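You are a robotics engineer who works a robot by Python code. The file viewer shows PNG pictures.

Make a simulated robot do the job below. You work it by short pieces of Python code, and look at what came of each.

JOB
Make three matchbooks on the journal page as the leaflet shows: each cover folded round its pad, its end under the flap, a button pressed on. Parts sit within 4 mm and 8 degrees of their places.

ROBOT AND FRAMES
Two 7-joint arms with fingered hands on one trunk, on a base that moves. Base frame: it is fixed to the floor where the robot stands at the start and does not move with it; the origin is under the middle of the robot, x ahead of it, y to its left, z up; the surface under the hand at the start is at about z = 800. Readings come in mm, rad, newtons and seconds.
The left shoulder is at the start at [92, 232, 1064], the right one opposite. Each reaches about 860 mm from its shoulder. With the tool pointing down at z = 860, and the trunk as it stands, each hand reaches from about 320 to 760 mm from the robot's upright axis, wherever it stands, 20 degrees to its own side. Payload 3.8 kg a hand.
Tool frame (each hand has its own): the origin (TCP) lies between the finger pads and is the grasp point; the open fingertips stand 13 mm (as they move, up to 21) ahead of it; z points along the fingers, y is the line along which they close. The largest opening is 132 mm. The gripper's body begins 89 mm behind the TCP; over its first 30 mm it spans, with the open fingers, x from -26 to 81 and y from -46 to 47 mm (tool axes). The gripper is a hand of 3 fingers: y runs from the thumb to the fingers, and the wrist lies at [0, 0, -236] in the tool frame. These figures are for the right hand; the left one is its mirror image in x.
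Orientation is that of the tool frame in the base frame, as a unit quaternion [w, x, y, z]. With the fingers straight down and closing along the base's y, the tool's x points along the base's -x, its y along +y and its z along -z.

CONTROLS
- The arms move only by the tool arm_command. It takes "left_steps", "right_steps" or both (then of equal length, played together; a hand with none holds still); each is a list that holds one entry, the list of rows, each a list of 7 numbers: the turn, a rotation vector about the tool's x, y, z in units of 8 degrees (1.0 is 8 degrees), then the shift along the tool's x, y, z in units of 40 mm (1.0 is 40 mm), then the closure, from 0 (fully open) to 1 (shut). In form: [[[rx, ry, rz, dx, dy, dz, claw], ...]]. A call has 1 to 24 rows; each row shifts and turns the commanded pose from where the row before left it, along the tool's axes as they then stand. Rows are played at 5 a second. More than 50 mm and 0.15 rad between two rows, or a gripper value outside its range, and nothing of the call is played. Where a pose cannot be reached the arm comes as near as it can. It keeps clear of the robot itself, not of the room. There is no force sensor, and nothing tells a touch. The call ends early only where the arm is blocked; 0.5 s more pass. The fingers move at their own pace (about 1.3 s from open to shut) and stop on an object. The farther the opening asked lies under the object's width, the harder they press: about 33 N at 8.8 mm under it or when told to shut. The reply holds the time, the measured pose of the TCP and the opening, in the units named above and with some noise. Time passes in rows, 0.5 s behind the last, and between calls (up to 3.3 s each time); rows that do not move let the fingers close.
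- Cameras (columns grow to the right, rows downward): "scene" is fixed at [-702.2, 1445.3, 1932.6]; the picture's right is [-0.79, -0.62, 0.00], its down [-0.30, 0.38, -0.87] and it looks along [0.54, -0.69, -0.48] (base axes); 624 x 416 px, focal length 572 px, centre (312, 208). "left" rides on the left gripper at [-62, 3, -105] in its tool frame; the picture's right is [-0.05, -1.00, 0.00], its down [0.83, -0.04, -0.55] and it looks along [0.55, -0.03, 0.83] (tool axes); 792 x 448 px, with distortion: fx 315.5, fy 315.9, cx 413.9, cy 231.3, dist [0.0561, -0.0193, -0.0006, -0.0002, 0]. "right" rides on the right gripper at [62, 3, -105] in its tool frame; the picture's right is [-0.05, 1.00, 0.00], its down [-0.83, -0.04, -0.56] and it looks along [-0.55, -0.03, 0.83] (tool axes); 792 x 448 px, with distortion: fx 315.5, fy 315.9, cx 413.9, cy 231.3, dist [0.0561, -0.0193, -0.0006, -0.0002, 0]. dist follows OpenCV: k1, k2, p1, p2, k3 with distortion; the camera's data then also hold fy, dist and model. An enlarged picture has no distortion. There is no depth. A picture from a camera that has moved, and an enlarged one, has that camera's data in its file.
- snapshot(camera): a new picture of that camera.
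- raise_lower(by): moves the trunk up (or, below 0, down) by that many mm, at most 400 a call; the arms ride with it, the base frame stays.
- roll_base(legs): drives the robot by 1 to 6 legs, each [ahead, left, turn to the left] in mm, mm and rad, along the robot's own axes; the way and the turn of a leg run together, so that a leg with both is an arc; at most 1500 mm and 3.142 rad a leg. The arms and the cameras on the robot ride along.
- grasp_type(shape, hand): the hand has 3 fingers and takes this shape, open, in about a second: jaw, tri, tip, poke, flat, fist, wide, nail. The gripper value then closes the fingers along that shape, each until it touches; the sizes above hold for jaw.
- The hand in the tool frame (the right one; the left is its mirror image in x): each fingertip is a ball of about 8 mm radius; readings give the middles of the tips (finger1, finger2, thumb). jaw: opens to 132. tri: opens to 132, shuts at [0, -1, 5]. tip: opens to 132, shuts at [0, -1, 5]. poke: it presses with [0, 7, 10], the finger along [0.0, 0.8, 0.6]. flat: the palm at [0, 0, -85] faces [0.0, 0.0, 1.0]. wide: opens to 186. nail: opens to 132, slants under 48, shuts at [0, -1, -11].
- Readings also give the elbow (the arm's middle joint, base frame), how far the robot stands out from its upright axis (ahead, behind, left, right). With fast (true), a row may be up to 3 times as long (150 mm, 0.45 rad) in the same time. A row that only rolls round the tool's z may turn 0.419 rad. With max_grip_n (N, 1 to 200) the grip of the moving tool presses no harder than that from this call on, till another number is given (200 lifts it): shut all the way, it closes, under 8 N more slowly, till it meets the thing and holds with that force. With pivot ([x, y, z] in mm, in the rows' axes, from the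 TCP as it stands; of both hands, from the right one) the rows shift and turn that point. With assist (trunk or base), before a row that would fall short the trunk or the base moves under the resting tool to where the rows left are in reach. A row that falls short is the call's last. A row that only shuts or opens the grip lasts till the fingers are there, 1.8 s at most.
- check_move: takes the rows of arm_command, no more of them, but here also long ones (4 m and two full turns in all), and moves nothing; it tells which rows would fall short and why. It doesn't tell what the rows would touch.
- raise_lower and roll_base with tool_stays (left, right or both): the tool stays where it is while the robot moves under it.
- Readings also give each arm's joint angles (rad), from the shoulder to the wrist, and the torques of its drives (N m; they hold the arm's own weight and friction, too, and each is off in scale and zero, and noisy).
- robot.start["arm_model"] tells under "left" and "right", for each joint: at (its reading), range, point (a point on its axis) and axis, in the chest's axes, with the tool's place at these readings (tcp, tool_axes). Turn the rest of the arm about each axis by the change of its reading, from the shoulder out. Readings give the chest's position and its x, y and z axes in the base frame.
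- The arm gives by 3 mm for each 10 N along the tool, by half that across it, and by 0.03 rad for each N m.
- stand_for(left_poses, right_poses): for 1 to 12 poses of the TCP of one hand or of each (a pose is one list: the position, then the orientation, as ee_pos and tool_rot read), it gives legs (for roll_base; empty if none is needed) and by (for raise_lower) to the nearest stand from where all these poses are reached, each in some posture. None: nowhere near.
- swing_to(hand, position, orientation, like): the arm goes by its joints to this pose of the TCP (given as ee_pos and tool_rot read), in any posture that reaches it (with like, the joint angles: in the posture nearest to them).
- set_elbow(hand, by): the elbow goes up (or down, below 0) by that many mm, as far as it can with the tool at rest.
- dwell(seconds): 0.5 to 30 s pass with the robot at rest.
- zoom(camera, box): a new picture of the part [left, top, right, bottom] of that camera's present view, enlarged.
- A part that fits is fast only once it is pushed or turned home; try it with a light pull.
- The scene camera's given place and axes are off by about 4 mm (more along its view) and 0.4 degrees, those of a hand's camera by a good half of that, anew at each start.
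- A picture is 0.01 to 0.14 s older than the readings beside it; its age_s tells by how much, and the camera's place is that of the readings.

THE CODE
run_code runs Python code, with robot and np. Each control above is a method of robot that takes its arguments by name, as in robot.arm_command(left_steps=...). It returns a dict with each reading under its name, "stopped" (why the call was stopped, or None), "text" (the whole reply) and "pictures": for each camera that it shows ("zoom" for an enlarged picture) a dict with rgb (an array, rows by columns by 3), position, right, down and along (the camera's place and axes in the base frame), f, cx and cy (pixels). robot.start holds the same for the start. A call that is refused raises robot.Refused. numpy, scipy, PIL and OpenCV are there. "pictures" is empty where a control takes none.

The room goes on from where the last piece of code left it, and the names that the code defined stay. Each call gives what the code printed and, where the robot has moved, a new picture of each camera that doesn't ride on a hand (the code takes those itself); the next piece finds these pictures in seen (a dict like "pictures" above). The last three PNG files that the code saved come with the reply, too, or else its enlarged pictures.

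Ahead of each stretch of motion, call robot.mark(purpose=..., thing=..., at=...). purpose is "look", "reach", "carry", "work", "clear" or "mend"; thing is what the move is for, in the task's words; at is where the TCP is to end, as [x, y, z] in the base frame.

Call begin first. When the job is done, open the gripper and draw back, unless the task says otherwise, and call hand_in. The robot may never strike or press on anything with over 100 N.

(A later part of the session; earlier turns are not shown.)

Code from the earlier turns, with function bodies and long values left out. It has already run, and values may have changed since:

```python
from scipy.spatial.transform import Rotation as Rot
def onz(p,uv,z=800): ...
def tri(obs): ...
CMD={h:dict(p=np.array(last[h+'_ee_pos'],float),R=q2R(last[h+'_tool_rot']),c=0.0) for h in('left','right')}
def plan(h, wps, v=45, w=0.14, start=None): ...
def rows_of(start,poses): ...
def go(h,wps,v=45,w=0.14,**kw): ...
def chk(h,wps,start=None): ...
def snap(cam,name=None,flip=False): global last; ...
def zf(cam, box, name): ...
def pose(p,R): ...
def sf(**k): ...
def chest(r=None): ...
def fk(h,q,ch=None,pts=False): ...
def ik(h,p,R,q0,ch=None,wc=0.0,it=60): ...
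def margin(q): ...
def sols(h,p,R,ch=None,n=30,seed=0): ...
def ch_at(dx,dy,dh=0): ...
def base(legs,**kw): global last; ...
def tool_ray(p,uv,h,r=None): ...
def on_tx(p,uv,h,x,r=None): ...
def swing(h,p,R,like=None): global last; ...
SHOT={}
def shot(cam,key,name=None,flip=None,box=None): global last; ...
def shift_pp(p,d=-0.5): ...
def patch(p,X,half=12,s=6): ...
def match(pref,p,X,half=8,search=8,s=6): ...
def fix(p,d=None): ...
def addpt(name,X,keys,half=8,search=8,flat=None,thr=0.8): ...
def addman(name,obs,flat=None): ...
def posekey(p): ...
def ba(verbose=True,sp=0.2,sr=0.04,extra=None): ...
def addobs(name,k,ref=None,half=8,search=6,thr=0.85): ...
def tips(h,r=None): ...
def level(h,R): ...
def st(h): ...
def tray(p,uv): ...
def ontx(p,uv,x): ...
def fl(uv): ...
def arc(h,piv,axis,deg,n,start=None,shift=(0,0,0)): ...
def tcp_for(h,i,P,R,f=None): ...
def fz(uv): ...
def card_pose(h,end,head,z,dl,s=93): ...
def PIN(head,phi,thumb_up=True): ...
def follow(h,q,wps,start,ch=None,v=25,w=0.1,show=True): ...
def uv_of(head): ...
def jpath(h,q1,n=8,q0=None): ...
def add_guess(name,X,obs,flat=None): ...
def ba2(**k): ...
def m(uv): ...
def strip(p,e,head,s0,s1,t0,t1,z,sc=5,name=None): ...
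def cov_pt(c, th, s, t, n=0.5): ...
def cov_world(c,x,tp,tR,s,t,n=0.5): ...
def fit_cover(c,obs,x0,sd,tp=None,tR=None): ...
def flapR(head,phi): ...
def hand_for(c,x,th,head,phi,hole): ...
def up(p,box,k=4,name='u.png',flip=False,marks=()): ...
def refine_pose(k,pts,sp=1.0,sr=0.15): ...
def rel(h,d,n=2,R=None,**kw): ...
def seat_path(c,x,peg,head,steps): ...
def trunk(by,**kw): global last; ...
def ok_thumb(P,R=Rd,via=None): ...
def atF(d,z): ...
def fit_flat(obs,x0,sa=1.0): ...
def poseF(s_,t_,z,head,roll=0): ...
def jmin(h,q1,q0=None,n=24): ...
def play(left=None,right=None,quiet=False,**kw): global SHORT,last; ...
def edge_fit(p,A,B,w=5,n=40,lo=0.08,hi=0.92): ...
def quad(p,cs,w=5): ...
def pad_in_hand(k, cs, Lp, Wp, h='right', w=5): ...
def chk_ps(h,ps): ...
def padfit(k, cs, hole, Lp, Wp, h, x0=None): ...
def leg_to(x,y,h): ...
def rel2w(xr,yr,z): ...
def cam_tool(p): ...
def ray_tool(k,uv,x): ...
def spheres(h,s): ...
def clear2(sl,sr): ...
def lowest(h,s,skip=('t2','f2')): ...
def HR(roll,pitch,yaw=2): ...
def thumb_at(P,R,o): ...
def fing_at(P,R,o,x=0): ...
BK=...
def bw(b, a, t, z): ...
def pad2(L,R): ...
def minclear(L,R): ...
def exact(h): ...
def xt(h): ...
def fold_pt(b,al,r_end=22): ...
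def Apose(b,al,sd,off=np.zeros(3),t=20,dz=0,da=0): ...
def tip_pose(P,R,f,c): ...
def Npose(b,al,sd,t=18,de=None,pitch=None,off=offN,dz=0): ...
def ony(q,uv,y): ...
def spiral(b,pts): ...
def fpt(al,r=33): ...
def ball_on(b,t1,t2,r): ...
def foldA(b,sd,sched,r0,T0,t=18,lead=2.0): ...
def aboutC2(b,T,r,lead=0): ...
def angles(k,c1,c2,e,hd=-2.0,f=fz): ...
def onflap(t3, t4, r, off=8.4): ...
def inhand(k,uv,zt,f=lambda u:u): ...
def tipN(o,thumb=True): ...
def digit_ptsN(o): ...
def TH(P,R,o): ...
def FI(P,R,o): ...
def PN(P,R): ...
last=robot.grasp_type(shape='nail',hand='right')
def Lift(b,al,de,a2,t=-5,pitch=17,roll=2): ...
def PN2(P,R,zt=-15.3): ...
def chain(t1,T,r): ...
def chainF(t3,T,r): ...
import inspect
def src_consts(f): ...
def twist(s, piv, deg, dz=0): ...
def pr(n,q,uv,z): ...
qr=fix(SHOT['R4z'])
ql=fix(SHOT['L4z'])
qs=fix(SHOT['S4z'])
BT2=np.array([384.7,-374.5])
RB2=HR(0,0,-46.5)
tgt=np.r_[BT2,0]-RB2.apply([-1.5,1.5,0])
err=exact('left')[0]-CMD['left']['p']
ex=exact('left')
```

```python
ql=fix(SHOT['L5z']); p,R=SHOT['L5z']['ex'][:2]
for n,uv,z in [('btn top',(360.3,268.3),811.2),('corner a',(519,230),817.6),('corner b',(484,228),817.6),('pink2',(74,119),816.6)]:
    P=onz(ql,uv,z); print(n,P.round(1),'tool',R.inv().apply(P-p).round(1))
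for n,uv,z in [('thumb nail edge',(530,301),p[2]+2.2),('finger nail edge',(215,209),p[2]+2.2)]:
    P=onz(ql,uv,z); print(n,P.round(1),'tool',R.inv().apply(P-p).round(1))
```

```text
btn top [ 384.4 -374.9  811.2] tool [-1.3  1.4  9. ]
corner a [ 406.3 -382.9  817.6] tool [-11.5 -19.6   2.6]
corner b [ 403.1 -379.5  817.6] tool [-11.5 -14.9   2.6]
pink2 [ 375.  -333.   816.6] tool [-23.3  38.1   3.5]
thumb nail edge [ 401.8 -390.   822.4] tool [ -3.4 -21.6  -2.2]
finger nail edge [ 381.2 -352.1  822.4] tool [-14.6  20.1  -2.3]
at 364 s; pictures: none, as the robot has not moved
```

```python
p0=CMD['left']['p'].copy()
go('left',[dict(p=np.r_[p0[:2],806],R=RB2,c=0.785,n=2),dict(p=np.r_[p0[:2],798.8],R=RB2,c=0.785,n=2)],quiet=True)
st('left'); print(exact('left')[0])
go('left',[dict(p=CMD['left']['p'],R=RB2,c=1.0,n=1)],max_grip_n=6,quiet=True)
st('left')
shot('left','L6z','l0.png',box=[280,130,560,290])
```

```text
cmd [ 385.58 -377.73  798.8 ] err [ 0.12  0.13 -1.3 ] tq [13.1, 3.27, 5.02, -0.15, -0.11, -0.11, 0.02] tips [[-12.2, 22.2, -10.1], [12.3, 23.4, -11.6], [-0.2, -24.1, -11.8]] tipz [807.54 809.11 809.33] open 29.0
[ 385.54 -376.03  797.77]
cmd [ 385.58 -377.73  798.8 ] err [ 0.02  0.03 -1.  ] tq [12.95, 3.73, 5.14, -0.25, -0.12, -0.14, -0.03] tips [[-12.1, 13.8, -10.3], [12.1, 10.7, -11.6], [0.1, -16.7, -11.9]] tipz [808.01 809.44 809.74] open 11.0
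at 367 s; pictures: scene, l0.png
```

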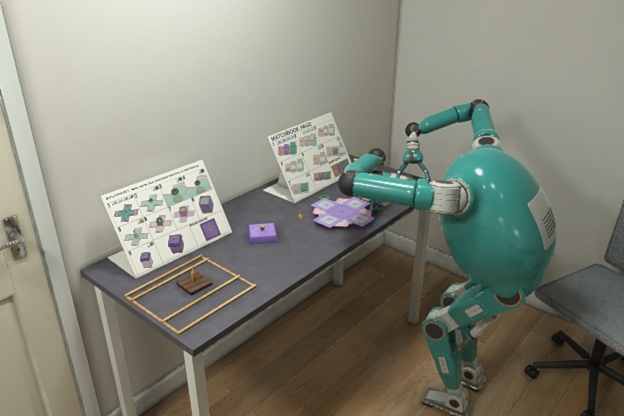

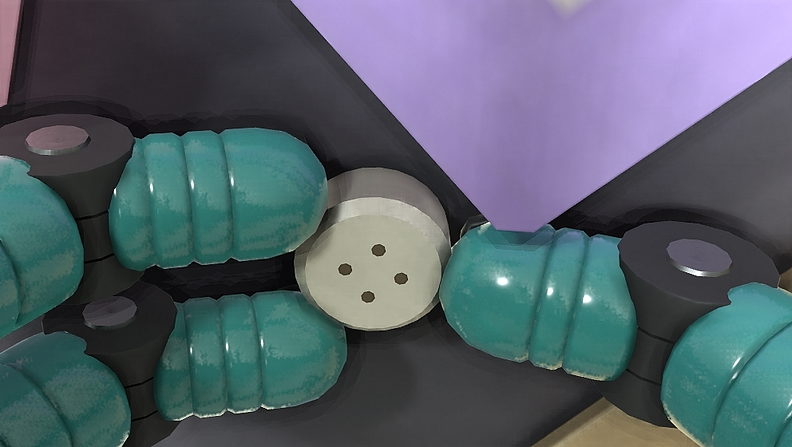

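```python
p0=CMD['left']['p'].copy(); away=RB2.apply([1,0,0])
RBh=HR(0,0,3)
pg=BK['purple']['peg']
hov=np.r_[pg,831]-RBh.apply([-1,0,0])
lw=[dict(p=p0+[0,0,7]+1.2*away,R=RB2,c=1.0,n=1),dict(p=p0+[0,0,15]+2*away,R=RB2,c=1.0,n=1),dict(p=p0+[0,0,26]+2*away,R=RB2,c=1.0,n=1),
    dict(p=np.array([386,-400,850.]),R=HR(0,0,-38),c=1.0,n=2),dict(p=np.array([391,-520,852.]),R=HR(0,0,-2),c=1.0,n=5),dict(p=hov+[0,4,10],R=RBh,c=1.0,n=2),dict(p=hov,R=RBh,c=1.0,n=2)]
Lp=plan('left',lw); print(len(Lp),minclear(Lp,[CMD['right']]*len(Lp)))
print(clear2(dict(p=hov-[0,0,16],R=HR(0,3.5,3),c=0.9),CMD['right']))
robot.mark(purpose='carry',thing='button for the purple matchbook',at=[float(pg[0]),float(pg[1]),815.])
if minclear(Lp,[CMD['right']]*len(Lp))[0]>2:
    play(left=Lp)
    st('left'); ex=exact('left'); print(ex[0])
    shot('left','L7z','l0.png',box=[280,130,560,290]); SHOT['L7z']['ex']=ex
    shot('right','R7z','r0.png',box=[792-620,448-270,792-420,448-150])
```

```text
14 (9.3, 'f2', 't2')
(8.7, 'f2', 't2')
left p [ 392.5 -561.9  830.5] err [-0.85  1.9  -0.5 ] rot err [-0.08 -0.08 -0.08] open 10.6 q [2.16, 0.18, -1.33, 1.2, -1.53, 1.56, 1.45] elbow [314.8, -275.0, 1069.5]
t 369.8 stopped None base [-71.4, -423.1, 0.086] chest [-23.9, -418.8, 1049.0]
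cmd [ 393.35 -563.8   831.  ] err [-0.85  1.9  -0.5 ] tq [13.82, 4.67, 4.64, -0.27, -0.12, -0.2, -0.05] tips [[-12.1, 13.1, -10.5], [12.1, 10.7, -11.6], [0.1, -16.7, -11.9]] tipz [840.96 842.1  842.42] open 10.6
[ 392.94 -561.42  829.25]
at 370 s; pictures: scene, l0.png, r0.png
```

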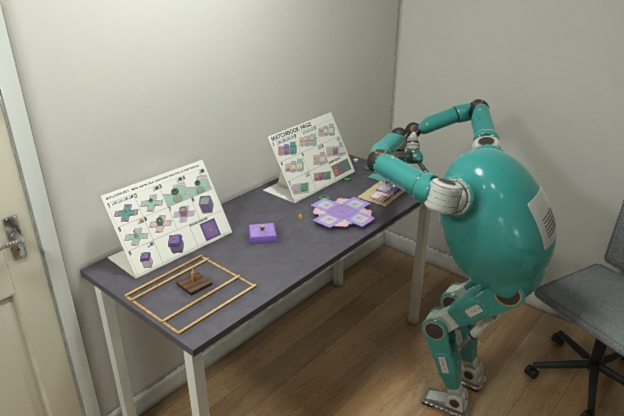

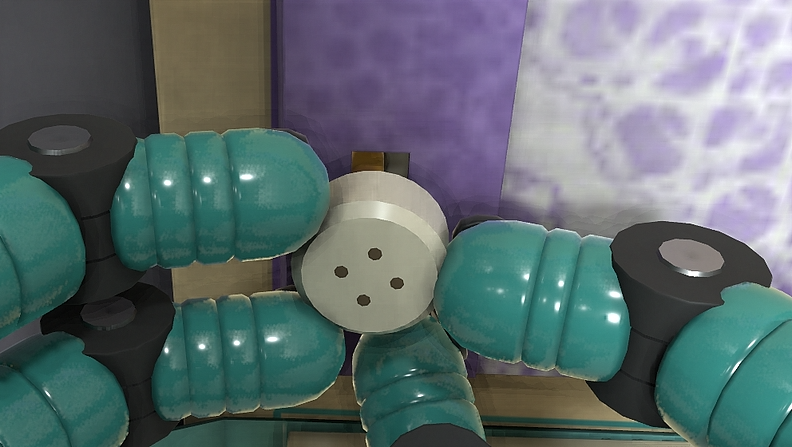

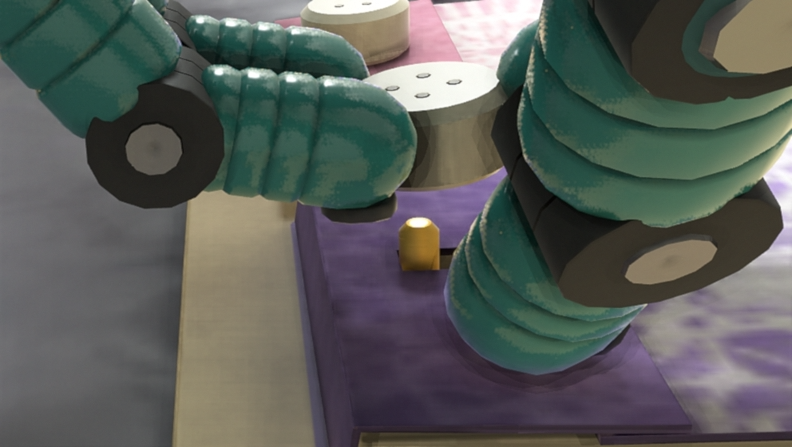

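```python
shot('right','R8z','r0.png',box=[792-580,448-250,792-470,448-180])
shot('left','L8z','l0.png',box=[345,170,477,260]); SHOT['L8z']['ex']=exact('left')
```

```text
at 370 s; pictures: r0.png, l0.png
```

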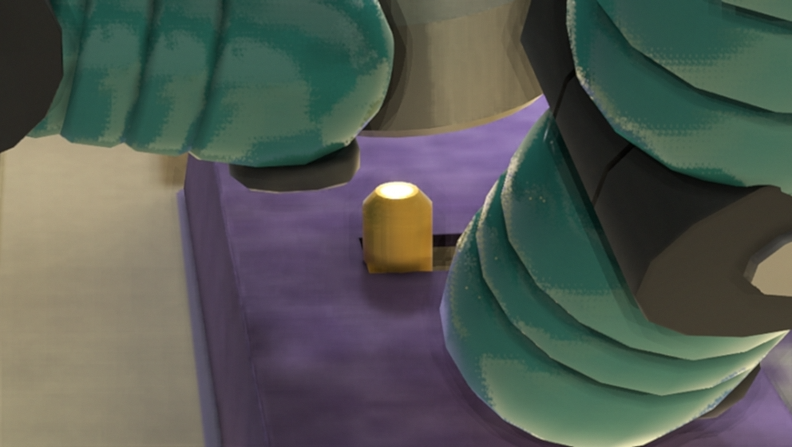

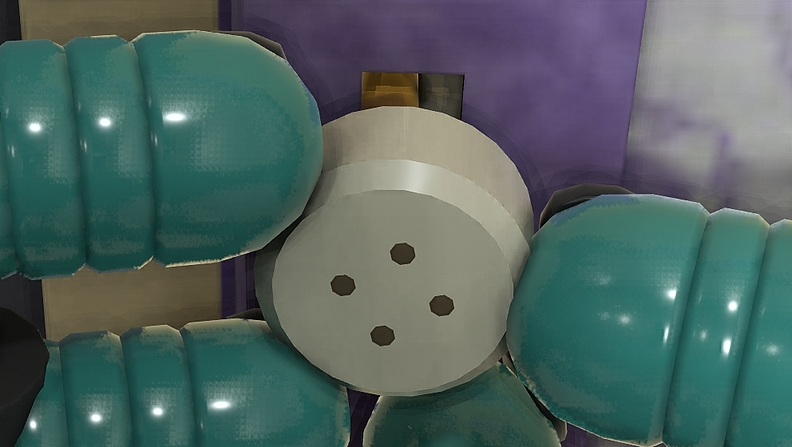

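```python
qr=fix(SHOT['R7z']); ql=fix(SHOT['L8z']); qr8=fix(SHOT['R8z'])
hl=[(402.3,253.3),(343,285),(442,305),(382.5,336)]; hr=[(423.5,75),(392,88),(454,82),(423,95)]
Ps=[]
for a_,b_ in zip(hl,hr):
    t=tri([(ql,a_),(qr,fz(b_))]); print(t); Ps.append(t[0])
Ps=np.array(Ps); n=np.cross(Ps[2]-Ps[1],Ps[0]-Ps[3]); n/=np.linalg.norm(n); print('centre',Ps.mean(0),'normal',n,np.degrees(np.arcsin(n[:2])))
print('peg top (right, z824.2)',onz(qr8,fz((397,190)),824.2), onz(qr,fz((419,222)),824.2))
print('slot left edge, peg centre (left)',onz(ql,(390,72),818.3),'slot ends',onz(ql,(360,72),818.3),onz(ql,(464,73),818.3))
print('slot right edge, peg centre (right)',onz(qr8,fz((400,272)),818.3))
print(inhand('L8z',(392.4,294.8),-13.5))
```

```text
(array([ 393.58, -557.87,  842.65]), [np.float64(0.2432358588356146), np.float64(0.24323585883553703)])
(array([ 389.66, -561.08,  842.41]), [np.float64(0.2187562911602514), np.float64(0.2187562911602372)])
(array([ 396.78, -561.83,  842.77]), [np.float64(0.18054391890959445), np.float64(0.18054391890961033)])
(array([ 392.89, -565.08,  842.58]), [np.float64(0.249939043625682), np.float64(0.24993904362563085)])
centre [ 393.23 -561.47  842.6 ] normal [-0.05 -0.    1.  ] [-2.86 -0.24]
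peg top (right, z824.2) [ 392.66 -563.13  824.2 ] [ 392.71 -563.06  824.2 ]
slot left edge, peg centre (left) [ 392.11 -555.68  818.3 ] slot ends [ 389.67 -555.94  818.3 ] [ 398.15 -555.14  818.3 ]
slot right edge, peg centre (right) [ 392.63 -565.43  818.3 ]
[ -0.1   -0.08 -13.5 ]
at 370 s; pictures: none, as the robot has not moved
```

```python
t=tri([(ql,(360,72)),(qr8,fz((360,238)))]); print('slot near-left corner',t)
z=t[0][2]
print('slot near right corner',onz(qr8,fz((368,272)),z))
for zz in [823,823.5,824.2]: print(zz,onz(qr8,fz((397,190)),zz))
shot('left','L9z','l0.png',box=[290,70,590,290])
```

```text
slot near-left corner (array([ 390.05, -556.63,  816.89]), [np.float64(0.34909021086734937), np.float64(0.34909021086737546)])
slot near right corner [ 390.56 -562.57  816.89]
823 [ 392.86 -560.65  823.  ]
823.5 [ 392.77 -561.68  823.5 ]
824.2 [ 392.66 -563.13  824.2 ]
at 370 s; pictures: l0.png
```

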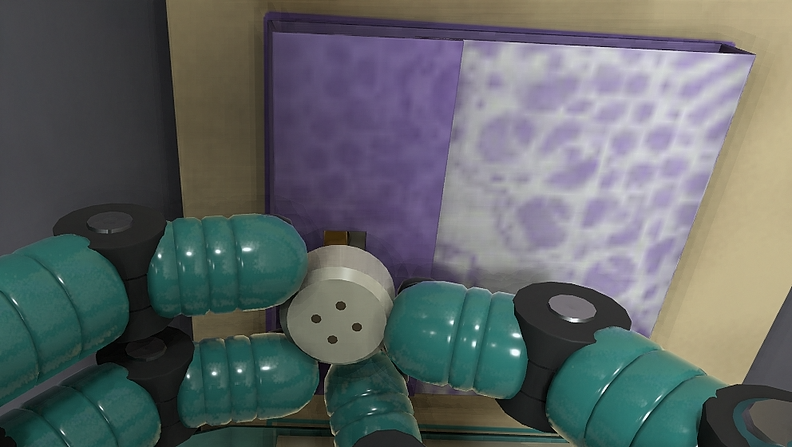

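```python
q9=fix(SHOT['L9z'])
for zz in [816,817,818]:
    A=onz(q9,(464,40),zz); B_=onz(q9,(420,380),zz); 
    Lft=onz(q9,(335,35),zz)
    print(zz,'flap left corner',A.round(1),'right edge',B_.round(1),'width',np.linalg.norm(A-B_).round(1),'mid',((A+B_)/2).round(1),'slot edge',onz(q9,(336,230.5),zz).round(1),'left edge at peg',Lft.round(1))
```

```text
816 flap left corner [ 410.7 -518.8  816. ] right edge [ 415.9 -593.1  816. ] width 74.5 mid [ 413.3 -556.   816. ] slot edge [ 392.4 -556.8  816. ] left edge at peg [ 388.6 -520.3  816. ]
817 flap left corner [ 410.5 -518.7  817. ] right edge [ 415.7 -592.3  817. ] width 73.9 mid [ 413.1 -555.5  817. ] slot edge [ 392.3 -556.3  817. ] left edge at peg [ 388.5 -520.2  817. ]
818 flap left corner [ 410.3 -518.5  818. ] right edge [ 415.4 -591.6  818. ] width 73.2 mid [ 412.9 -555.   818. ] slot edge [ 392.3 -555.8  818. ] left edge at peg [ 388.5 -520.   818. ]
at 370 s; pictures: none, as the robot has not moved
```

```python
shot('left','L10z','l0.png',box=[380,220,520,300])
q7=fix(SHOT['L7z'])
print(onz(q7,(480,372),817),onz(q7,(368,152),817))
```

```text
[ 415.69 -595.99  817.  ] [ 392.25 -556.42  817.  ]
at 370 s; pictures: l0.png
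```

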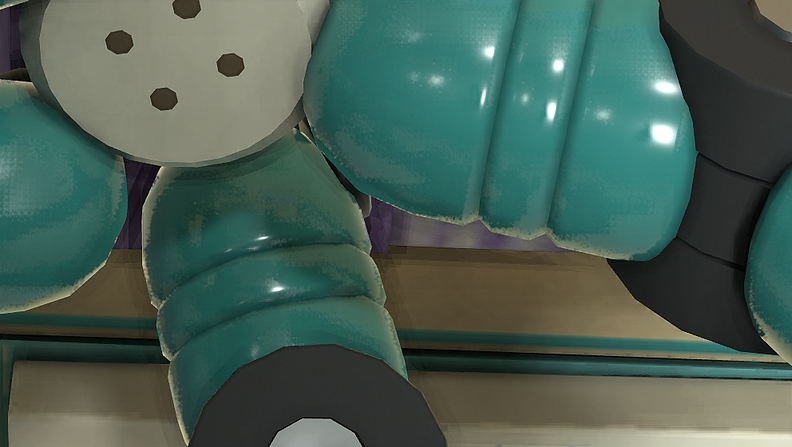

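```python
ex=exact('left'); bot=np.array([393.7,-561.45,833.0]); loc=ex[1].inv().apply(bot-ex[0]); print(loc)
Rn=Rot.from_euler('y',3.0,degrees=True)*CMD['left']['R']
err=ex[0]-CMD['left']['p']
pn=np.array([392.5,-559.1,825.0])-Rn.apply(loc)-err
print(pn)
go('left',[dict(p=pn,R=Rn,c=1.0,n=3)],quiet=True)
ex=exact('left'); print(ex[0],ex[0]+ex[1].apply(loc))
shot('right','R9z','r0.png',box=[792-590,448-255,792-460,448-175])
shot('left','L9z','l0.png',box=[290,70,590,290]); SHOT['L9z']['ex']=ex
```

```text
[ 0.07 -0.77 -3.75]
[ 391.95 -561.45  823.05]
[ 390.76 -559.85  821.69] [ 391.72 -559.85  825.39]
at 371 s; pictures: scene, r0.png, l0.png
```

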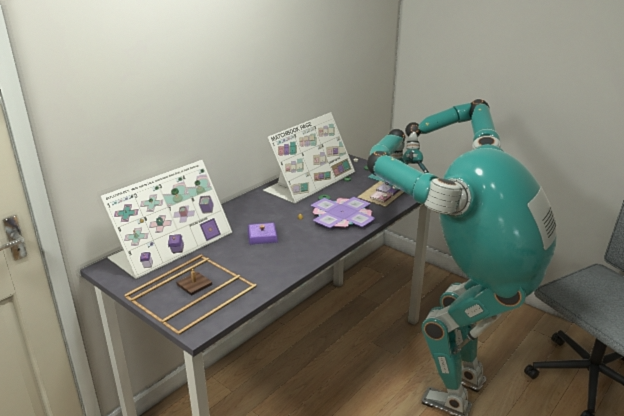

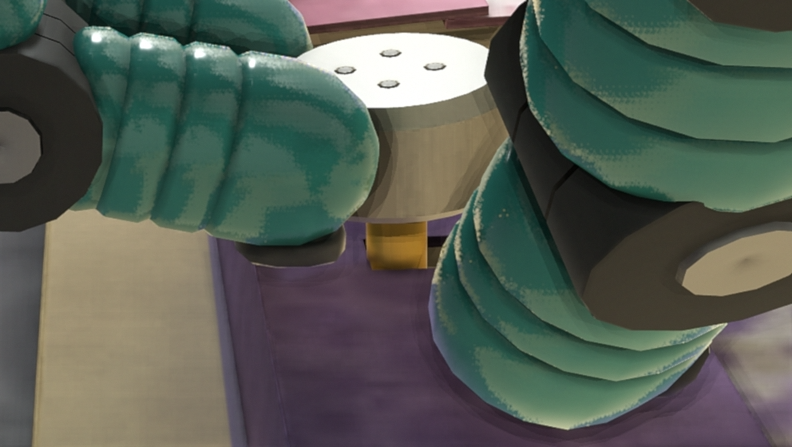

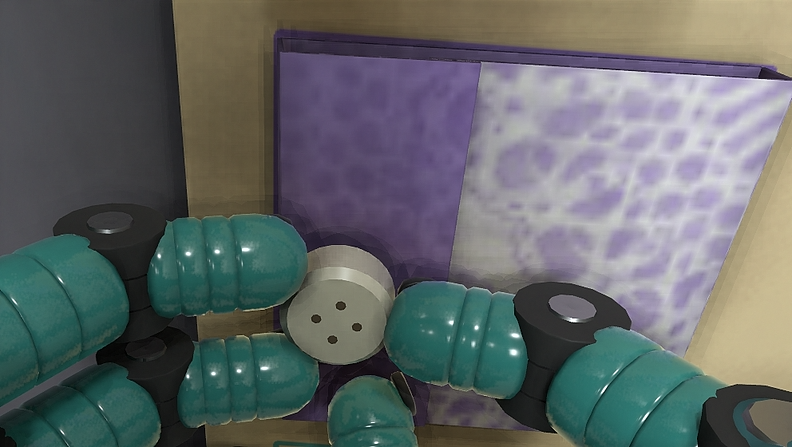

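```python
qr=fix(SHOT['R9z']); ql=fix(SHOT['L9z'])
print('btn top',tri([(ql,(336.5,322.7)),(qr,fz((389.5,68)))]))
print('peg',ony(qr,fz((397,245)),-559.3))
print('flap left corner',onz(ql,(481,62),817))
p0=CMD['left']['p'].copy()
go('left',[dict(p=p0+[1.0,0.8,-1.5],R=Rn,c=1.0,n=1),dict(p=p0+[1.0,0.8,-6.8],R=Rn,c=1.0,n=3)],quiet=True)
st('left'); ex=exact('left'); print(ex[0],ex[0]+ex[1].apply(loc))
shot('right','R10z','r0.png',box=[792-590,448-255,792-460,448-175])
shot('left','L10z','l0.png',box=[290,70,590,290]); SHOT['L10z']['ex']=ex
```

```text
btn top (array([ 392.08, -559.74,  835.15]), [np.float64(0.5018797038481972), np.float64(0.5018797038482997)])
peg [ 393.09 -559.3   817.57]
flap left corner [ 409.8  -518.67  817.  ]
cmd [ 392.95 -560.65  816.25] err [ 0.05  0.45 -0.05] tq [12.81, 5.11, 3.66, -0.47, -0.47, 0.16, 0.01] tips [[-12.1, 13.1, -10.5], [12.1, 10.7, -11.6], [0.2, -16.1, -11.9]] tipz [827.34 828.35 827.26] open 11.1
[ 392.96 -560.27  816.8 ] [ 393.92 -560.29  820.51]
at 372 s; pictures: scene, r0.png, l0.png
```

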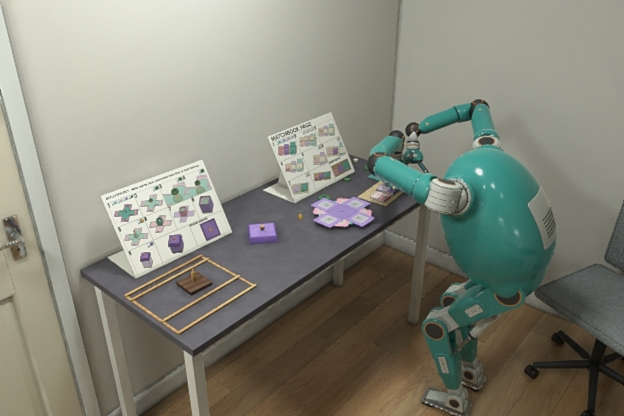

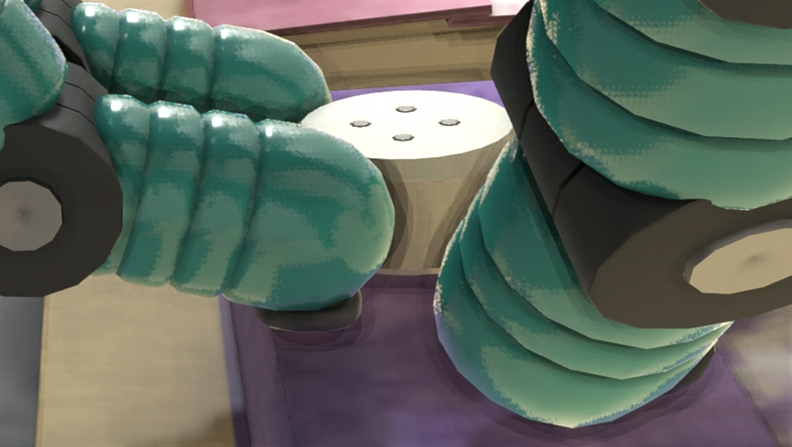

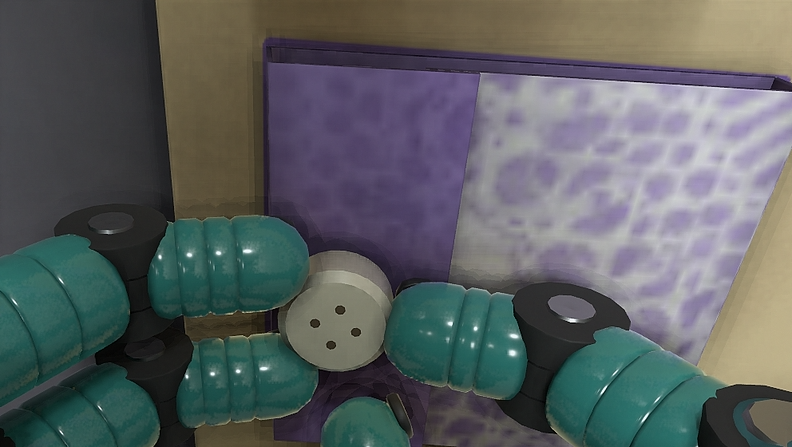

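```python
qr=fix(SHOT['R10z']); ql=fix(SHOT['L10z'])
hl=[(340,310),(315,323.5),(356.3,332),(331,345)]; hr=[(405.5,109),(360,124),(449,122.5),(403,138)]
Ps=np.array([tri([(ql,a_),(qr,fz(b_))])[0] for a_,b_ in zip(hl,hr)])
n=np.cross(Ps[2]-Ps[1],Ps[0]-Ps[3]); n/=np.linalg.norm(n); print('centre',Ps.mean(0),'tilt',np.degrees(np.arcsin(n[:2])))
c=Ps.mean(0)
print('bottom rim near side',ony(qr,fz((405,274)),c[1]-9.2))
print('flap left corner',onz(ql,(481,73),817))
qr9=fix(SHOT['R9z']); print('bottom rim before',ony(qr9,fz((400,222)),-559.74-9.2))
print('peg top',ony(fix(SHOT['R8z']),fz((397,190)),-559.3))
```

```text
centre [ 393.45 -561.16  830.37] tilt [0.4  3.18]
bottom rim near side [ 392.37 -570.36  820.36]
flap left corner [ 411.59 -519.8   817.  ]
bottom rim before [ 392.57 -568.94  824.73]
peg top [ 392.96 -559.3   822.35]
at 372 s; pictures: none, as the robot has not moved
```

```python
robot.mark(purpose='work',thing='button on the purple matchbook: press it home',at=[374.,-561.,825.])
p0=CMD['left']['p'].copy()
go('left',[dict(p=p0+[0,0,-1.3],R=Rn,c=1.0,n=2)],quiet=True)
st('left')
shot('right','R11z','r0.png',box=[792-590,448-255,792-460,448-175])
go('left',[dict(p=p0+[0,0,0],R=Rn,c=0.85,n=1)],quiet=True,max_grip_n=200)
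st('left')
shot('right','R12z','r1.png',box=[792-590,448-255,792-460,448-175])
shot('left','L12z','l0.png',box=[290,70,590,290]); SHOT['L12z']['ex']=exact('left')
```

```text
cmd [ 392.95 -560.65  814.95] err [-0.25 -0.15  0.25] tq [12.95, 5.17, 3.46, -1.08, -0.69, 0.37, -0.02] tips [[-12.1, 13.1, -10.5], [12.1, 10.7, -11.6], [0.2, -16.1, -11.9]] tipz [826.33 827.35 826.26] open 11.2
cmd [ 392.95 -560.65  816.25] err [-0.15 -0.55 -1.45] tq [13.43, 5.07, 4.23, -0.72, -0.16, 0.33, -0.09] tips [[-12.4, 14.8, -11.4], [11.8, 13.3, -10.6], [0.7, -17.4, -12.1]] tipz [826.88 826.08 826.02] open 13.1
at 373 s; pictures: scene, r0.png, r1.png, l0.png
```

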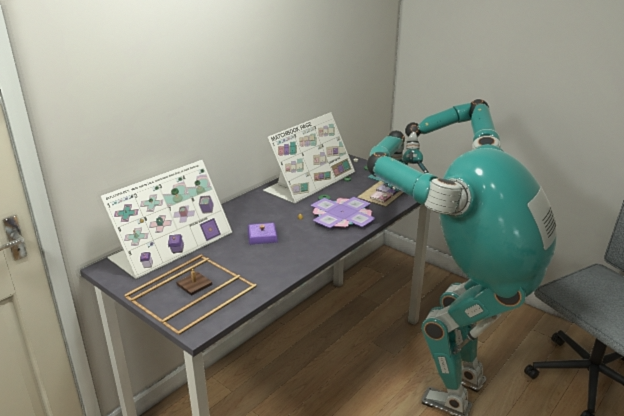

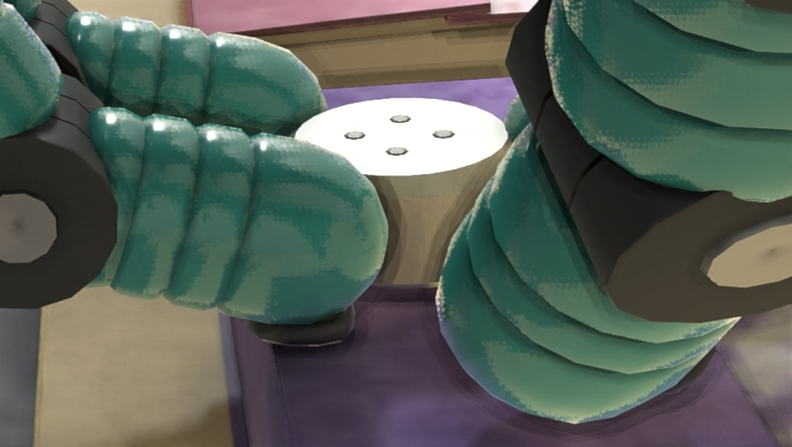

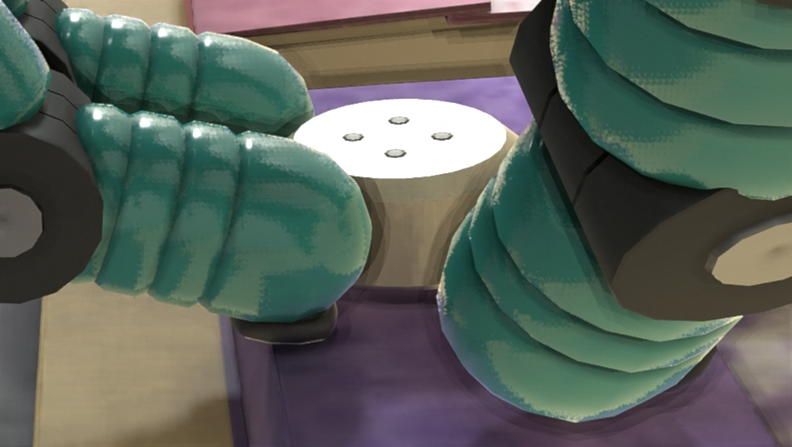

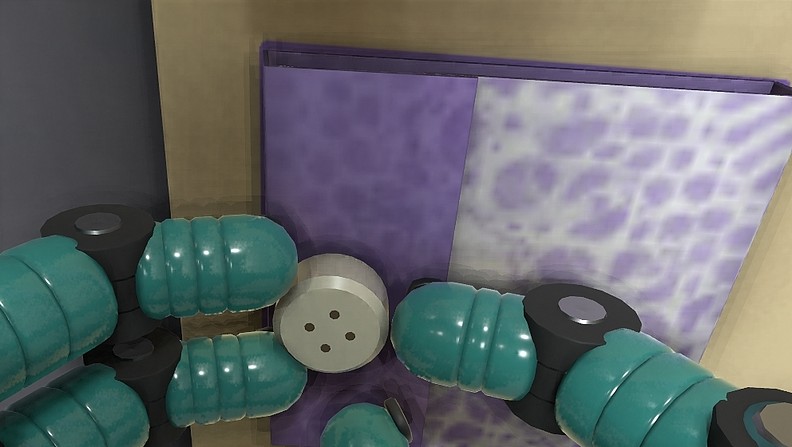

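```python
qr=fix(SHOT['R12z']); ql=fix(SHOT['L12z'])
c=tri([(ql,(329.7,331.5)),(qr,fz((397,137)))])[0]; print('btn top',c)
err=np.array([0,0.8,0])
def thumb_over(z,o=19): 
    s=TH(np.array([c[0]+0.5,c[1],z])-err,Rn,o); return s
up=dict(p=p0+[0,0,17],R=Rn,c=1-19/132)
w1=thumb_over(c[2]+9.3+4.5); w2=thumb_over(c[2]+9.3-1); w3=thumb_over(827+9.3-7.5)
print(up['p'],w1['p'],w3['p'],clear2(w3,CMD['right']))
go('left',[dict(p=p0+[0,0,1.5],R=Rn,c=1-19/132,n=1),dict(up,n=2),dict(w1,n=2)],quiet=True)
st('left'); print(xt('left'))
shot('right','R13z','r0.png',box=[792-600,448-275,792-440,448-175])
shot('left','L13z','l0.png',box=[290,70,590,290])
```

```text
btn top [ 392.81 -560.49  828.58]
[ 392.95 -560.65  833.25] [ 373.56 -562.29  831.9 ] [ 373.56 -562.29  818.32] (10.7, 't2', 't2')
cmd [ 373.56 -562.29  831.9 ] err [ 0.64 -0.41 -2.2 ] tq [13.75, 3.66, 4.88, -0.83, 0.06, 0.02, -0.1] tips [[-12.2, 17.1, -10.8], [12.2, 16.8, -10.0], [0.1, -18.6, -11.7]] tipz [841.41 840.53 840.41] open 18.6
[[ 355.86 -549.89  842.08]
 [ 357.36 -574.24  841.15]
 [ 392.14 -560.34  840.98]]
at 375 s; pictures: scene, r0.png, l0.png
```

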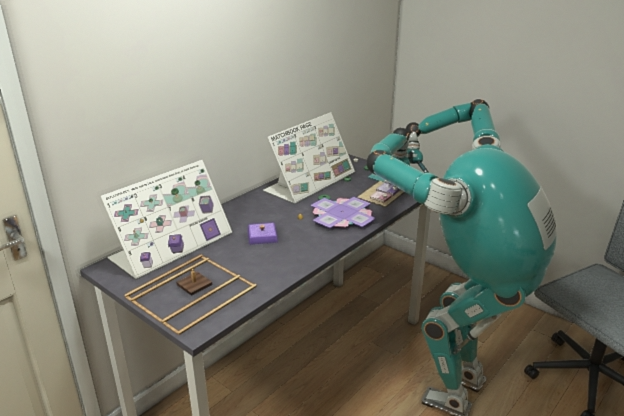

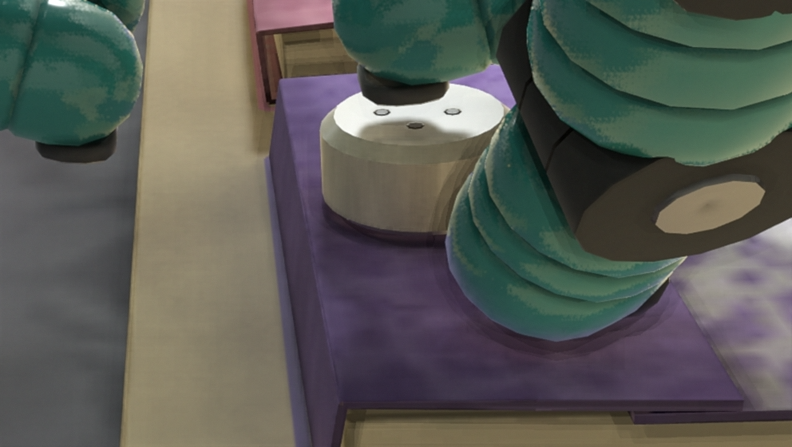

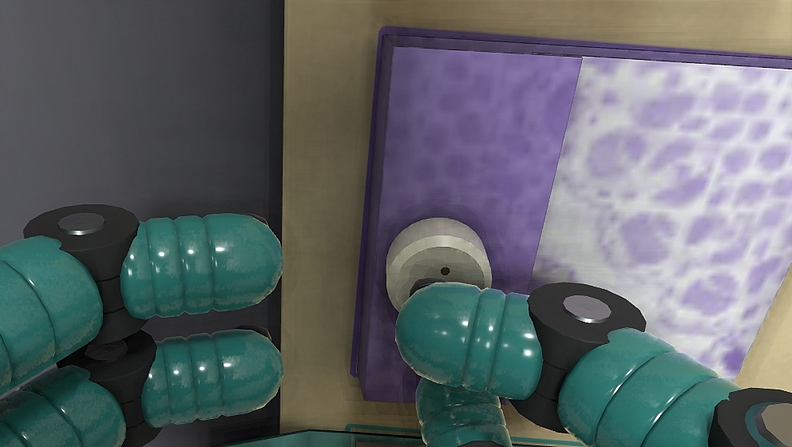

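```python
w2['p']=w2['p']+[1.3,0,0]; w3['p']=w3['p']+[1.3,0,0]
go('left',[dict(w2,n=2),dict(w3,n=4),dict(w3,n=1)],quiet=True)
st('left'); print(xt('left'))
shot('right','R14z','r0.png',box=[792-600,448-275,792-440,448-175])
shot('left','L14z','l0.png',box=[290,70,590,290])
```

```text
cmd [ 374.86 -562.29  818.32] err [1.74 1.69 5.98] tq [9.39, 1.94, 2.16, 0.21, 0.56, -0.19, 0.02] tips [[-12.2, 17.1, -10.8], [12.2, 16.8, -10.0], [-0.6, -17.2, -14.0]] tipz [835.79 834.98 837.58] open 19.6
[[ 358.69 -548.34  835.47]
 [ 360.25 -572.69  834.65]
 [ 393.66 -558.09  837.17]]
at 377 s; pictures: scene, r0.png, l0.png
```

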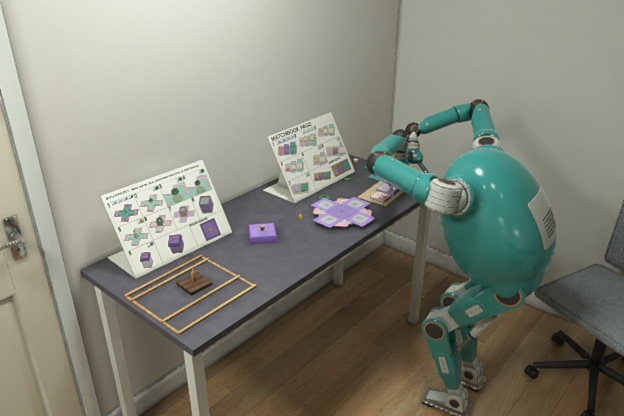

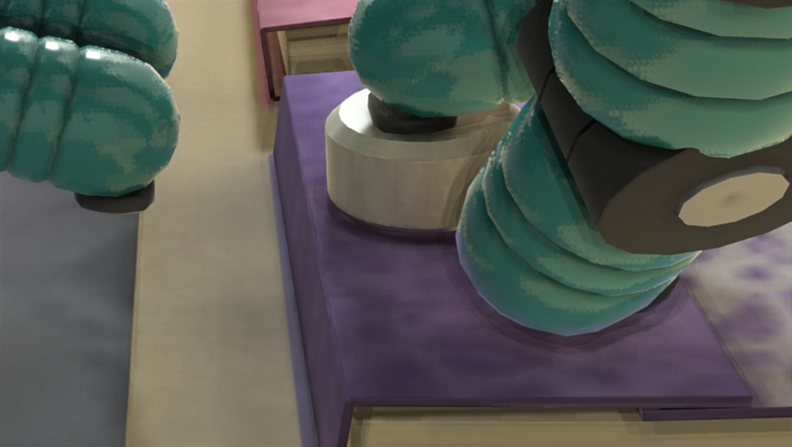

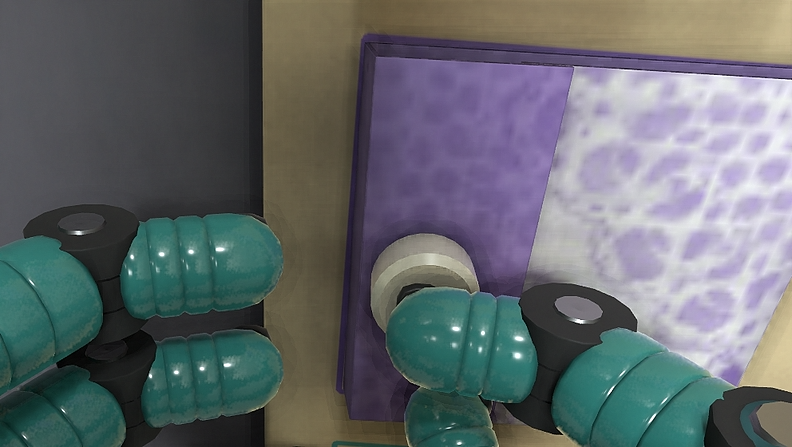

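```python
w4=dict(w3); w4['p']=w3['p']+[-0.8,-0.5,-5]
go('left',[dict(w4,n=3),dict(w4,n=1)],quiet=True)
st('left'); print(xt('left'))
shot('right','R15z','r0.png',box=[792-600,448-275,792-440,448-175])
for k,uv in [('R13z',(420,233)),('R14z',(420,230))]:
    print(k,ony(fix(SHOT[k]),fz(uv),-569.7))
```

```text
cmd [ 374.06 -562.79  813.32] err [ 2.44  1.99 11.18] tq [5.36, -0.38, -0.19, 0.94, 0.94, -0.7, -0.05] tips [[-12.2, 17.1, -10.8], [12.2, 16.8, -10.0], [-0.2, -17.0, -13.3]] tipz [835.85 835.09 837.21] open 20.3
[[ 358.03 -548.69  835.93]
 [ 359.68 -573.04  835.12]
 [ 392.82 -558.73  837.26]]
R13z [ 392.36 -569.7   818.33]
R14z [ 391.76 -569.7   818.27]
at 378 s; pictures: scene, r0.png
```

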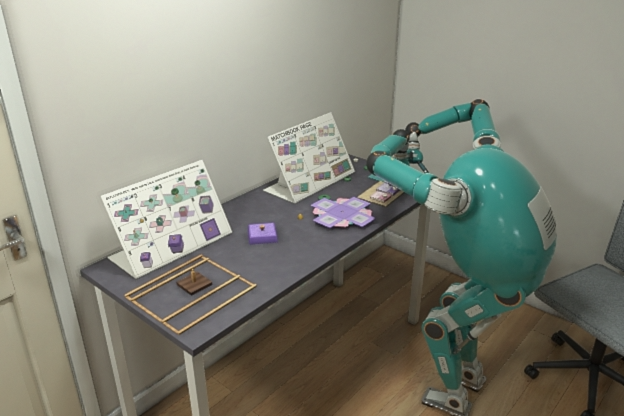

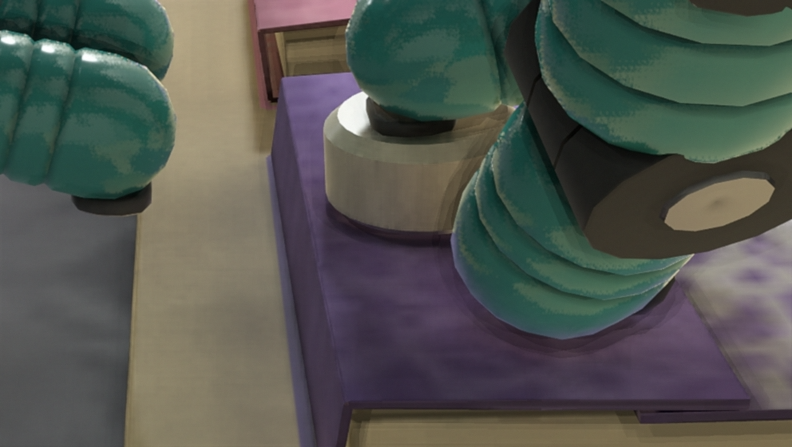

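```python
print('pink btn top',tri([(fix(SHOT['L4']),(521,308.5)),(fix(SHOT['R4z']),fz((353.5,299)))]))
print('pink btn top',tri([(fix(SHOT['L3']),(291,0)),(fix(SHOT['R4z']),fz((340,302)))]))
print([k for k in SHOT.keys()])
```

```text
pink btn top (array([ 387.68, -469.99,  828.46]), [np.float64(1.1369386745443664), np.float64(1.136938674544396)])
pink btn top (array([ 388.38, -471.22,  828.12]), [np.float64(2.1155581728473978), np.float64(2.1155581728473196)])
['pink_hover', 'pink_hover_z', 'PR0', 'PR1', 'Z3', 'Z6', 'Z7', 'Z8', 'PL0', 'Z2', 'PL1', 'N6', 'Z1', 'Z4', 'Z5', 'N3', 'Z9', 'ph_purple', 'ph_box', 'ph_pink', 'ph_btn', 'l1_teal', 'pink_h2', 'pink_h2z', 'pink_h2b', 'pink_d1', 'l_nail66', 'l_nail66z', 'pink_d1z', 'pink_d2', 'pink_d2z', 'pink_d3', 'pink_d4', 'pink_d5', 'pink_d6', 'pink_g0', 'pink_g1', 'pink_g1z', 'floor1', 'floor_s', 'floor_l', 'floor2', 'floor2z', 'floor2y', 'teal_h1', 'teal_h2', 'teal_h3', 'pur_h1', 'pur_h1z', 'pur_d1', 'pur_d2', 'pur_d3', 'pur_p0', 'pur_p0s', 'pur_p0z', 'pur_p0y', 'pur_p0x', 'pur_p1', 'pur_p1z', 'pur_p2', 'pur_p2s', 'pg_a', 'pg_as', 'pg_az', 'pg_ay', 'pg_ax', 'pu_h1', 'pu_h1z', 'pu_h1s', 'pu_h1y', 'pu_h2y', 'pu_h2s', 'pu_h3y', 'pu_h3s', 'pu_h4', 'pu_h4s', 'pu_h5s', 'pu_h5', 'fl3', 'fl4', 'fl5', 'fl6', 'fl7', 'fl8', 'fl8f', 'fl9', 'fl9f', 'fl10', 'fl11', 'fl12', 'fl12f', 'fl13', 'pk_a', 'pk_az', 'pk_as', 'pk_h1', 'pk_h1z', 'pk_h1y', 'pk_h1s', 'pk_h2y', 'pk_h2s', 'pk_h3y', 'pk_h3s', 'pk_h4s', 'pk_h5s', 'pk_h5', 'te_p0', 'te_p2', 'te_a', 'te_az', 'te_as', 'te_h1', 'te_h1y', 'te_h1s', 'te_h2y', 'te_h2s', 'te_h3y', 'te_h3s', 'te_h4s', 'te_h5s', 'te_h5', 'lp_h', 'lp_g', 'lp_l', 'lp_l2', 'lp_ls', 'lp_t0', 'lp_t1', 'lp_t2', 'lp_a', 'lp_af', 'lp_az', 'lp_as', 'lp_bz', 'lp_cz', 'lp_d', 'lp_e', 'Ls0', 'sc0', 'z1', 'z2', 'z3', 'z4', 'Ls1',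 'Ls1z', 'Ls2', 'Ls3', 'Ls4', 'Ls4z', 'Ls5', 'Rm0', 'Rm1', 'Rm2', 'Rm3', 'Rm4', 'Rm5', 'Rm6', 'Ls6', 'Rm7', 'Ls7', 'Rm7z', 'Rm7y', 'Rm8', 'Rm9', 'Rm10', 'Rm11', 'Ls8', 'Ls8z', 'Ls8y', 'Rw0', 'Ls9', 'Rw1', 'Ls9b', 'Ls10', 'Ls11', 'Rw2', 'Ls12', 'Rw3', 'z', 'F1l', 'F1r', 'F1rz', 'F1lz', 'F2rz', 'F3r', 'F3l', 'F4r', 'F4rz', 'F5r', 'F5rz', 'F6r', 'F6rz', 'F6l', 'N1', 'N2', 'F7r', 'F7l', 'F8rz', 'F8lz', 'F9rz', 'F9lz', 'F10r', 'F10rz', 'F10l', 'F11r', 'F11l', 'F12r', 'F12l', 'F12rz', 'F13r', 'F13l', 'F13rz', 'F14r', 'F14rz', 'F15r', 'F15rz', 'F16r', 'F17r', 'F17l', 'F17rz', 'F18r', 'F18l', 'F18rz', 'F19r', 'F19rz', 'F20r', 'F20rz', 'F20l', 'F21r', 'F21rz', 'F22r', 'F22l', 'F22lz', 'F22rz', 'F23r', 'F23l', 'F24r', 'F24l', 'F25r', 'F25l', 'F26r', 'F26l', 'F26rz', 'F27r', 'F27l', 'F27rz', 'F28r', 'F28l', 'F28rz', 'F29r', 'F29rz', 'F30r', 'F30rz', 'F30l', 'F31r', 'F31rz', 'F31l', 'F32r', 'F32rz', 'F32l', 'F33rz', 'F33l', 'F34rz', 'F34l', 'F35rz', 'F35l', 'F36rz', 'F36l', 'F37rz', 'F37l', 'F38rz', 'F38l', 'F38r', 'F39r', 'F39l', 'F39lz', 'F39rz', 'Bz0', 'G1l', 'G1r', 'G1lz', 'G2l', 'G3l', 'G3r', 'G4l', 'G4r', 'G4l2', 'G5r', 'G6r', 'G6l', 'G7r', 'G7l', 'G8r', 'G9r', 'G10r', 'H0r', 'H0l', 'H1r', 'H1l', 'H2rz', 'H3r', 'H3l', 'H4r', 'H4l', 'H5r', 'H5rz', 'H5l', 'H5lz', 'H5rz2', 'H6r', 'H6rz', 'H6l', 'H7rz', 'H7l', 'H8rz', 'H8l', 'H9rz', 'H9l', 'H9rw', 'L0', 'R0', 'S0', 'L1', 'R1', 'R1z', 'L1z', 'R2z', 'L2z', 'L3', 'R3', 'L4', 'R4', 'R4z', 'S4z', 'L4z', 'L5z', 'L6z', 'L7z', 'R7z', 'R8z', 'L8z', 'L9z', 'L10z', 'R9z', 'R10z', 'R11z', 'R12z', 'L12z', 'R13z', 'L13z', 'R14z', 'L14z', 'R15z']
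at 378 s; pictures: none, as the robot has not moved
```

```python
robot.mark(purpose='work',thing='button on the purple matchbook: light pull',at=[393.,-561.,820.])
pc=np.array([393.6,-561.0,0])
go('left',[dict(w1,n=3),dict(p=pc+[0,0,832.5],R=Rn,c=1-23/132,n=2),dict(p=pc+[0,0,817.0],R=Rn,c=1-23/132,n=3)],quiet=True)
st('left')
go('left',[dict(p=CMD['left']['p'],R=Rn,c=1.0,n=1)],quiet=True,max_grip_n=6)
st('left'); z0=exact('left')[0]
shot('right','R16z','r0.png',box=[792-600,448-275,792-440,448-175])
go('left',[dict(p=CMD['left']['p']+[0,0,3.7],R=Rn,c=1.0,n=3)],quiet=True)
st('left'); print(exact('left')[0]-z0)
shot('right','R17z','r1.png',box=[792-600,448-275,792-440,448-175])
```

```text
cmd [ 393.6 -561.   817. ] err [ 1.2 -0.8 -1.8] tq [13.98, 4.01, 4.66, -0.17, -0.03, -0.1, 0.0] tips [[-11.9, 19.5, -11.2], [11.7, 19.3, -10.2], [0.7, -21.6, -12.0]] tipz [827.48 826.37 826.02] open 23.5
cmd [ 393.6 -561.   817. ] err [ 0.1 -0.3 -1.3] tq [14.11, 4.75, 4.56, -0.59, -0.51, -0.16, -0.05] tips [[-11.8, 13.9, -11.1], [12.4, 12.0, -11.2], [-0.4, -17.0, -12.0]] tipz [827.58 827.48 826.77] open 12.3
cmd [ 393.6 -561.   820.7] err [ 0.4 -0.1 -2.7] tq [15.88, 4.99, 5.82, -0.61, -0.01, -0.05, -0.04] tips [[-12.7, 13.1, -9.9], [11.8, 11.7, -10.7], [-0.4, -17.0, -12.0]] tipz [828.64 829.26 829.07] open 10.3
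[-0.08  0.7   2.12]
at 382 s; pictures: scene, r0.png, r1.png
```

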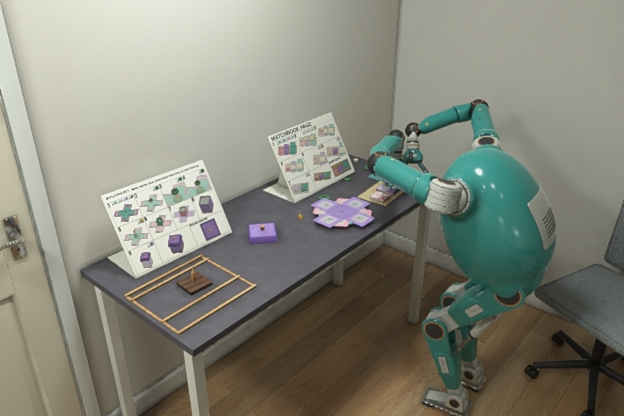

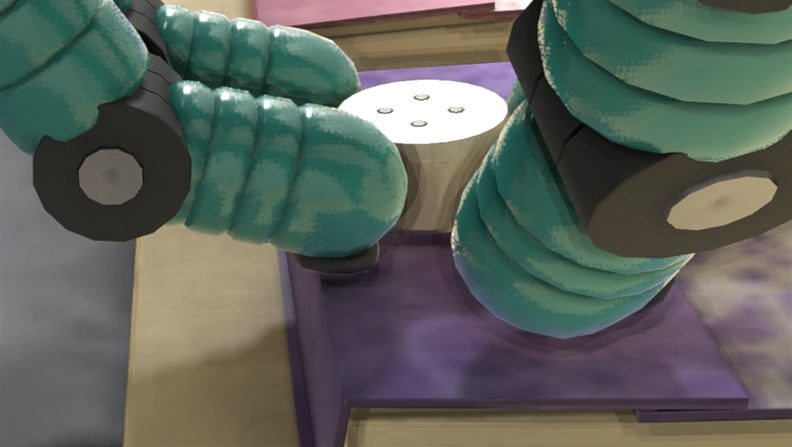

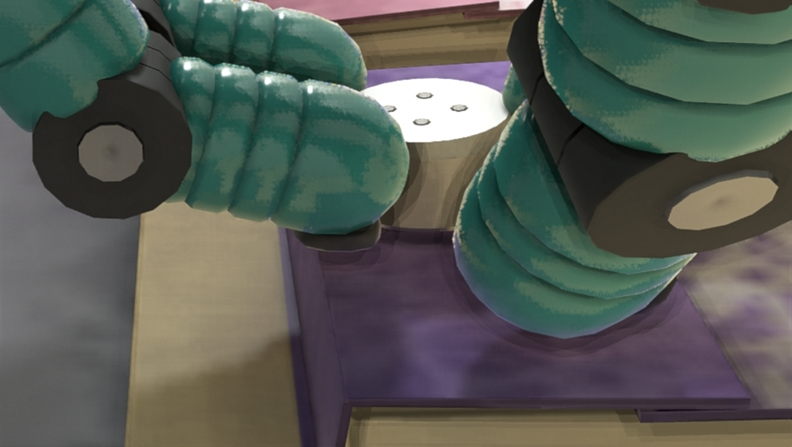

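```python
shot('scene','S1','s0.png',box=[330,120,560,340])
shot('left','L18','l0.png')
shot('right','R18','r0.png')
qs=SHOT['S1']
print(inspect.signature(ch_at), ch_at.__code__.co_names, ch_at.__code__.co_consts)
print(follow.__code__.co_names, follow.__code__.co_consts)
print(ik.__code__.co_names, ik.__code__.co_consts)
print([ (j['range']) for j in robot.start['arm_model']['left']['joints']] if 'joints' in robot.start['arm_model']['left'] else robot.start['arm_model']['left'])
print(last['stands out'])
```

```text
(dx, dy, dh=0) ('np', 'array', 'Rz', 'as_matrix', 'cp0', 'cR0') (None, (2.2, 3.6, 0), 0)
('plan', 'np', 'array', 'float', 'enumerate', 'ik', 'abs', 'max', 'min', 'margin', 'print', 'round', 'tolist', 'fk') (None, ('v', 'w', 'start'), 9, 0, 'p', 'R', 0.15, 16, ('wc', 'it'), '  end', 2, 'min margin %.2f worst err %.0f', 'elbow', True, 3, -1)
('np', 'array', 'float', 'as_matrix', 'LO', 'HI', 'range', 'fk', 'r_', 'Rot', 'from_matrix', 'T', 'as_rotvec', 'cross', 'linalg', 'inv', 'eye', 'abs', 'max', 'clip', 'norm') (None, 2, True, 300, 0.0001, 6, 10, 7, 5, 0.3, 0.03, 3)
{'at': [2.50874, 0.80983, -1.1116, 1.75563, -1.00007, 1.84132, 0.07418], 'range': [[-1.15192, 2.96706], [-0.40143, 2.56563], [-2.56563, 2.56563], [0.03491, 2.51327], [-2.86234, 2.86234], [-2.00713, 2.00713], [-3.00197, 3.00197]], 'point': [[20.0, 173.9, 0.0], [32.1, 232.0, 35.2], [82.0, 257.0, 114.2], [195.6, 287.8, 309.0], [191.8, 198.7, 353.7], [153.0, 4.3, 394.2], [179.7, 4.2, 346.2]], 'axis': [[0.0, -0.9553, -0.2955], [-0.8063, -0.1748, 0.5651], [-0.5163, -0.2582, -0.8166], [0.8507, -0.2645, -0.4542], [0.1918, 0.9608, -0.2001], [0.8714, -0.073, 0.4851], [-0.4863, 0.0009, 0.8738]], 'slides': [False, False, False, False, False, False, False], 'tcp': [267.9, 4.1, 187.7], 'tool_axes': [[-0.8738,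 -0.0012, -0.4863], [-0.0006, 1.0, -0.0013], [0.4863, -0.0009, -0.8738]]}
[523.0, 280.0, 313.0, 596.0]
at 382 s; pictures: s0.png, l0.png, r0.png
```

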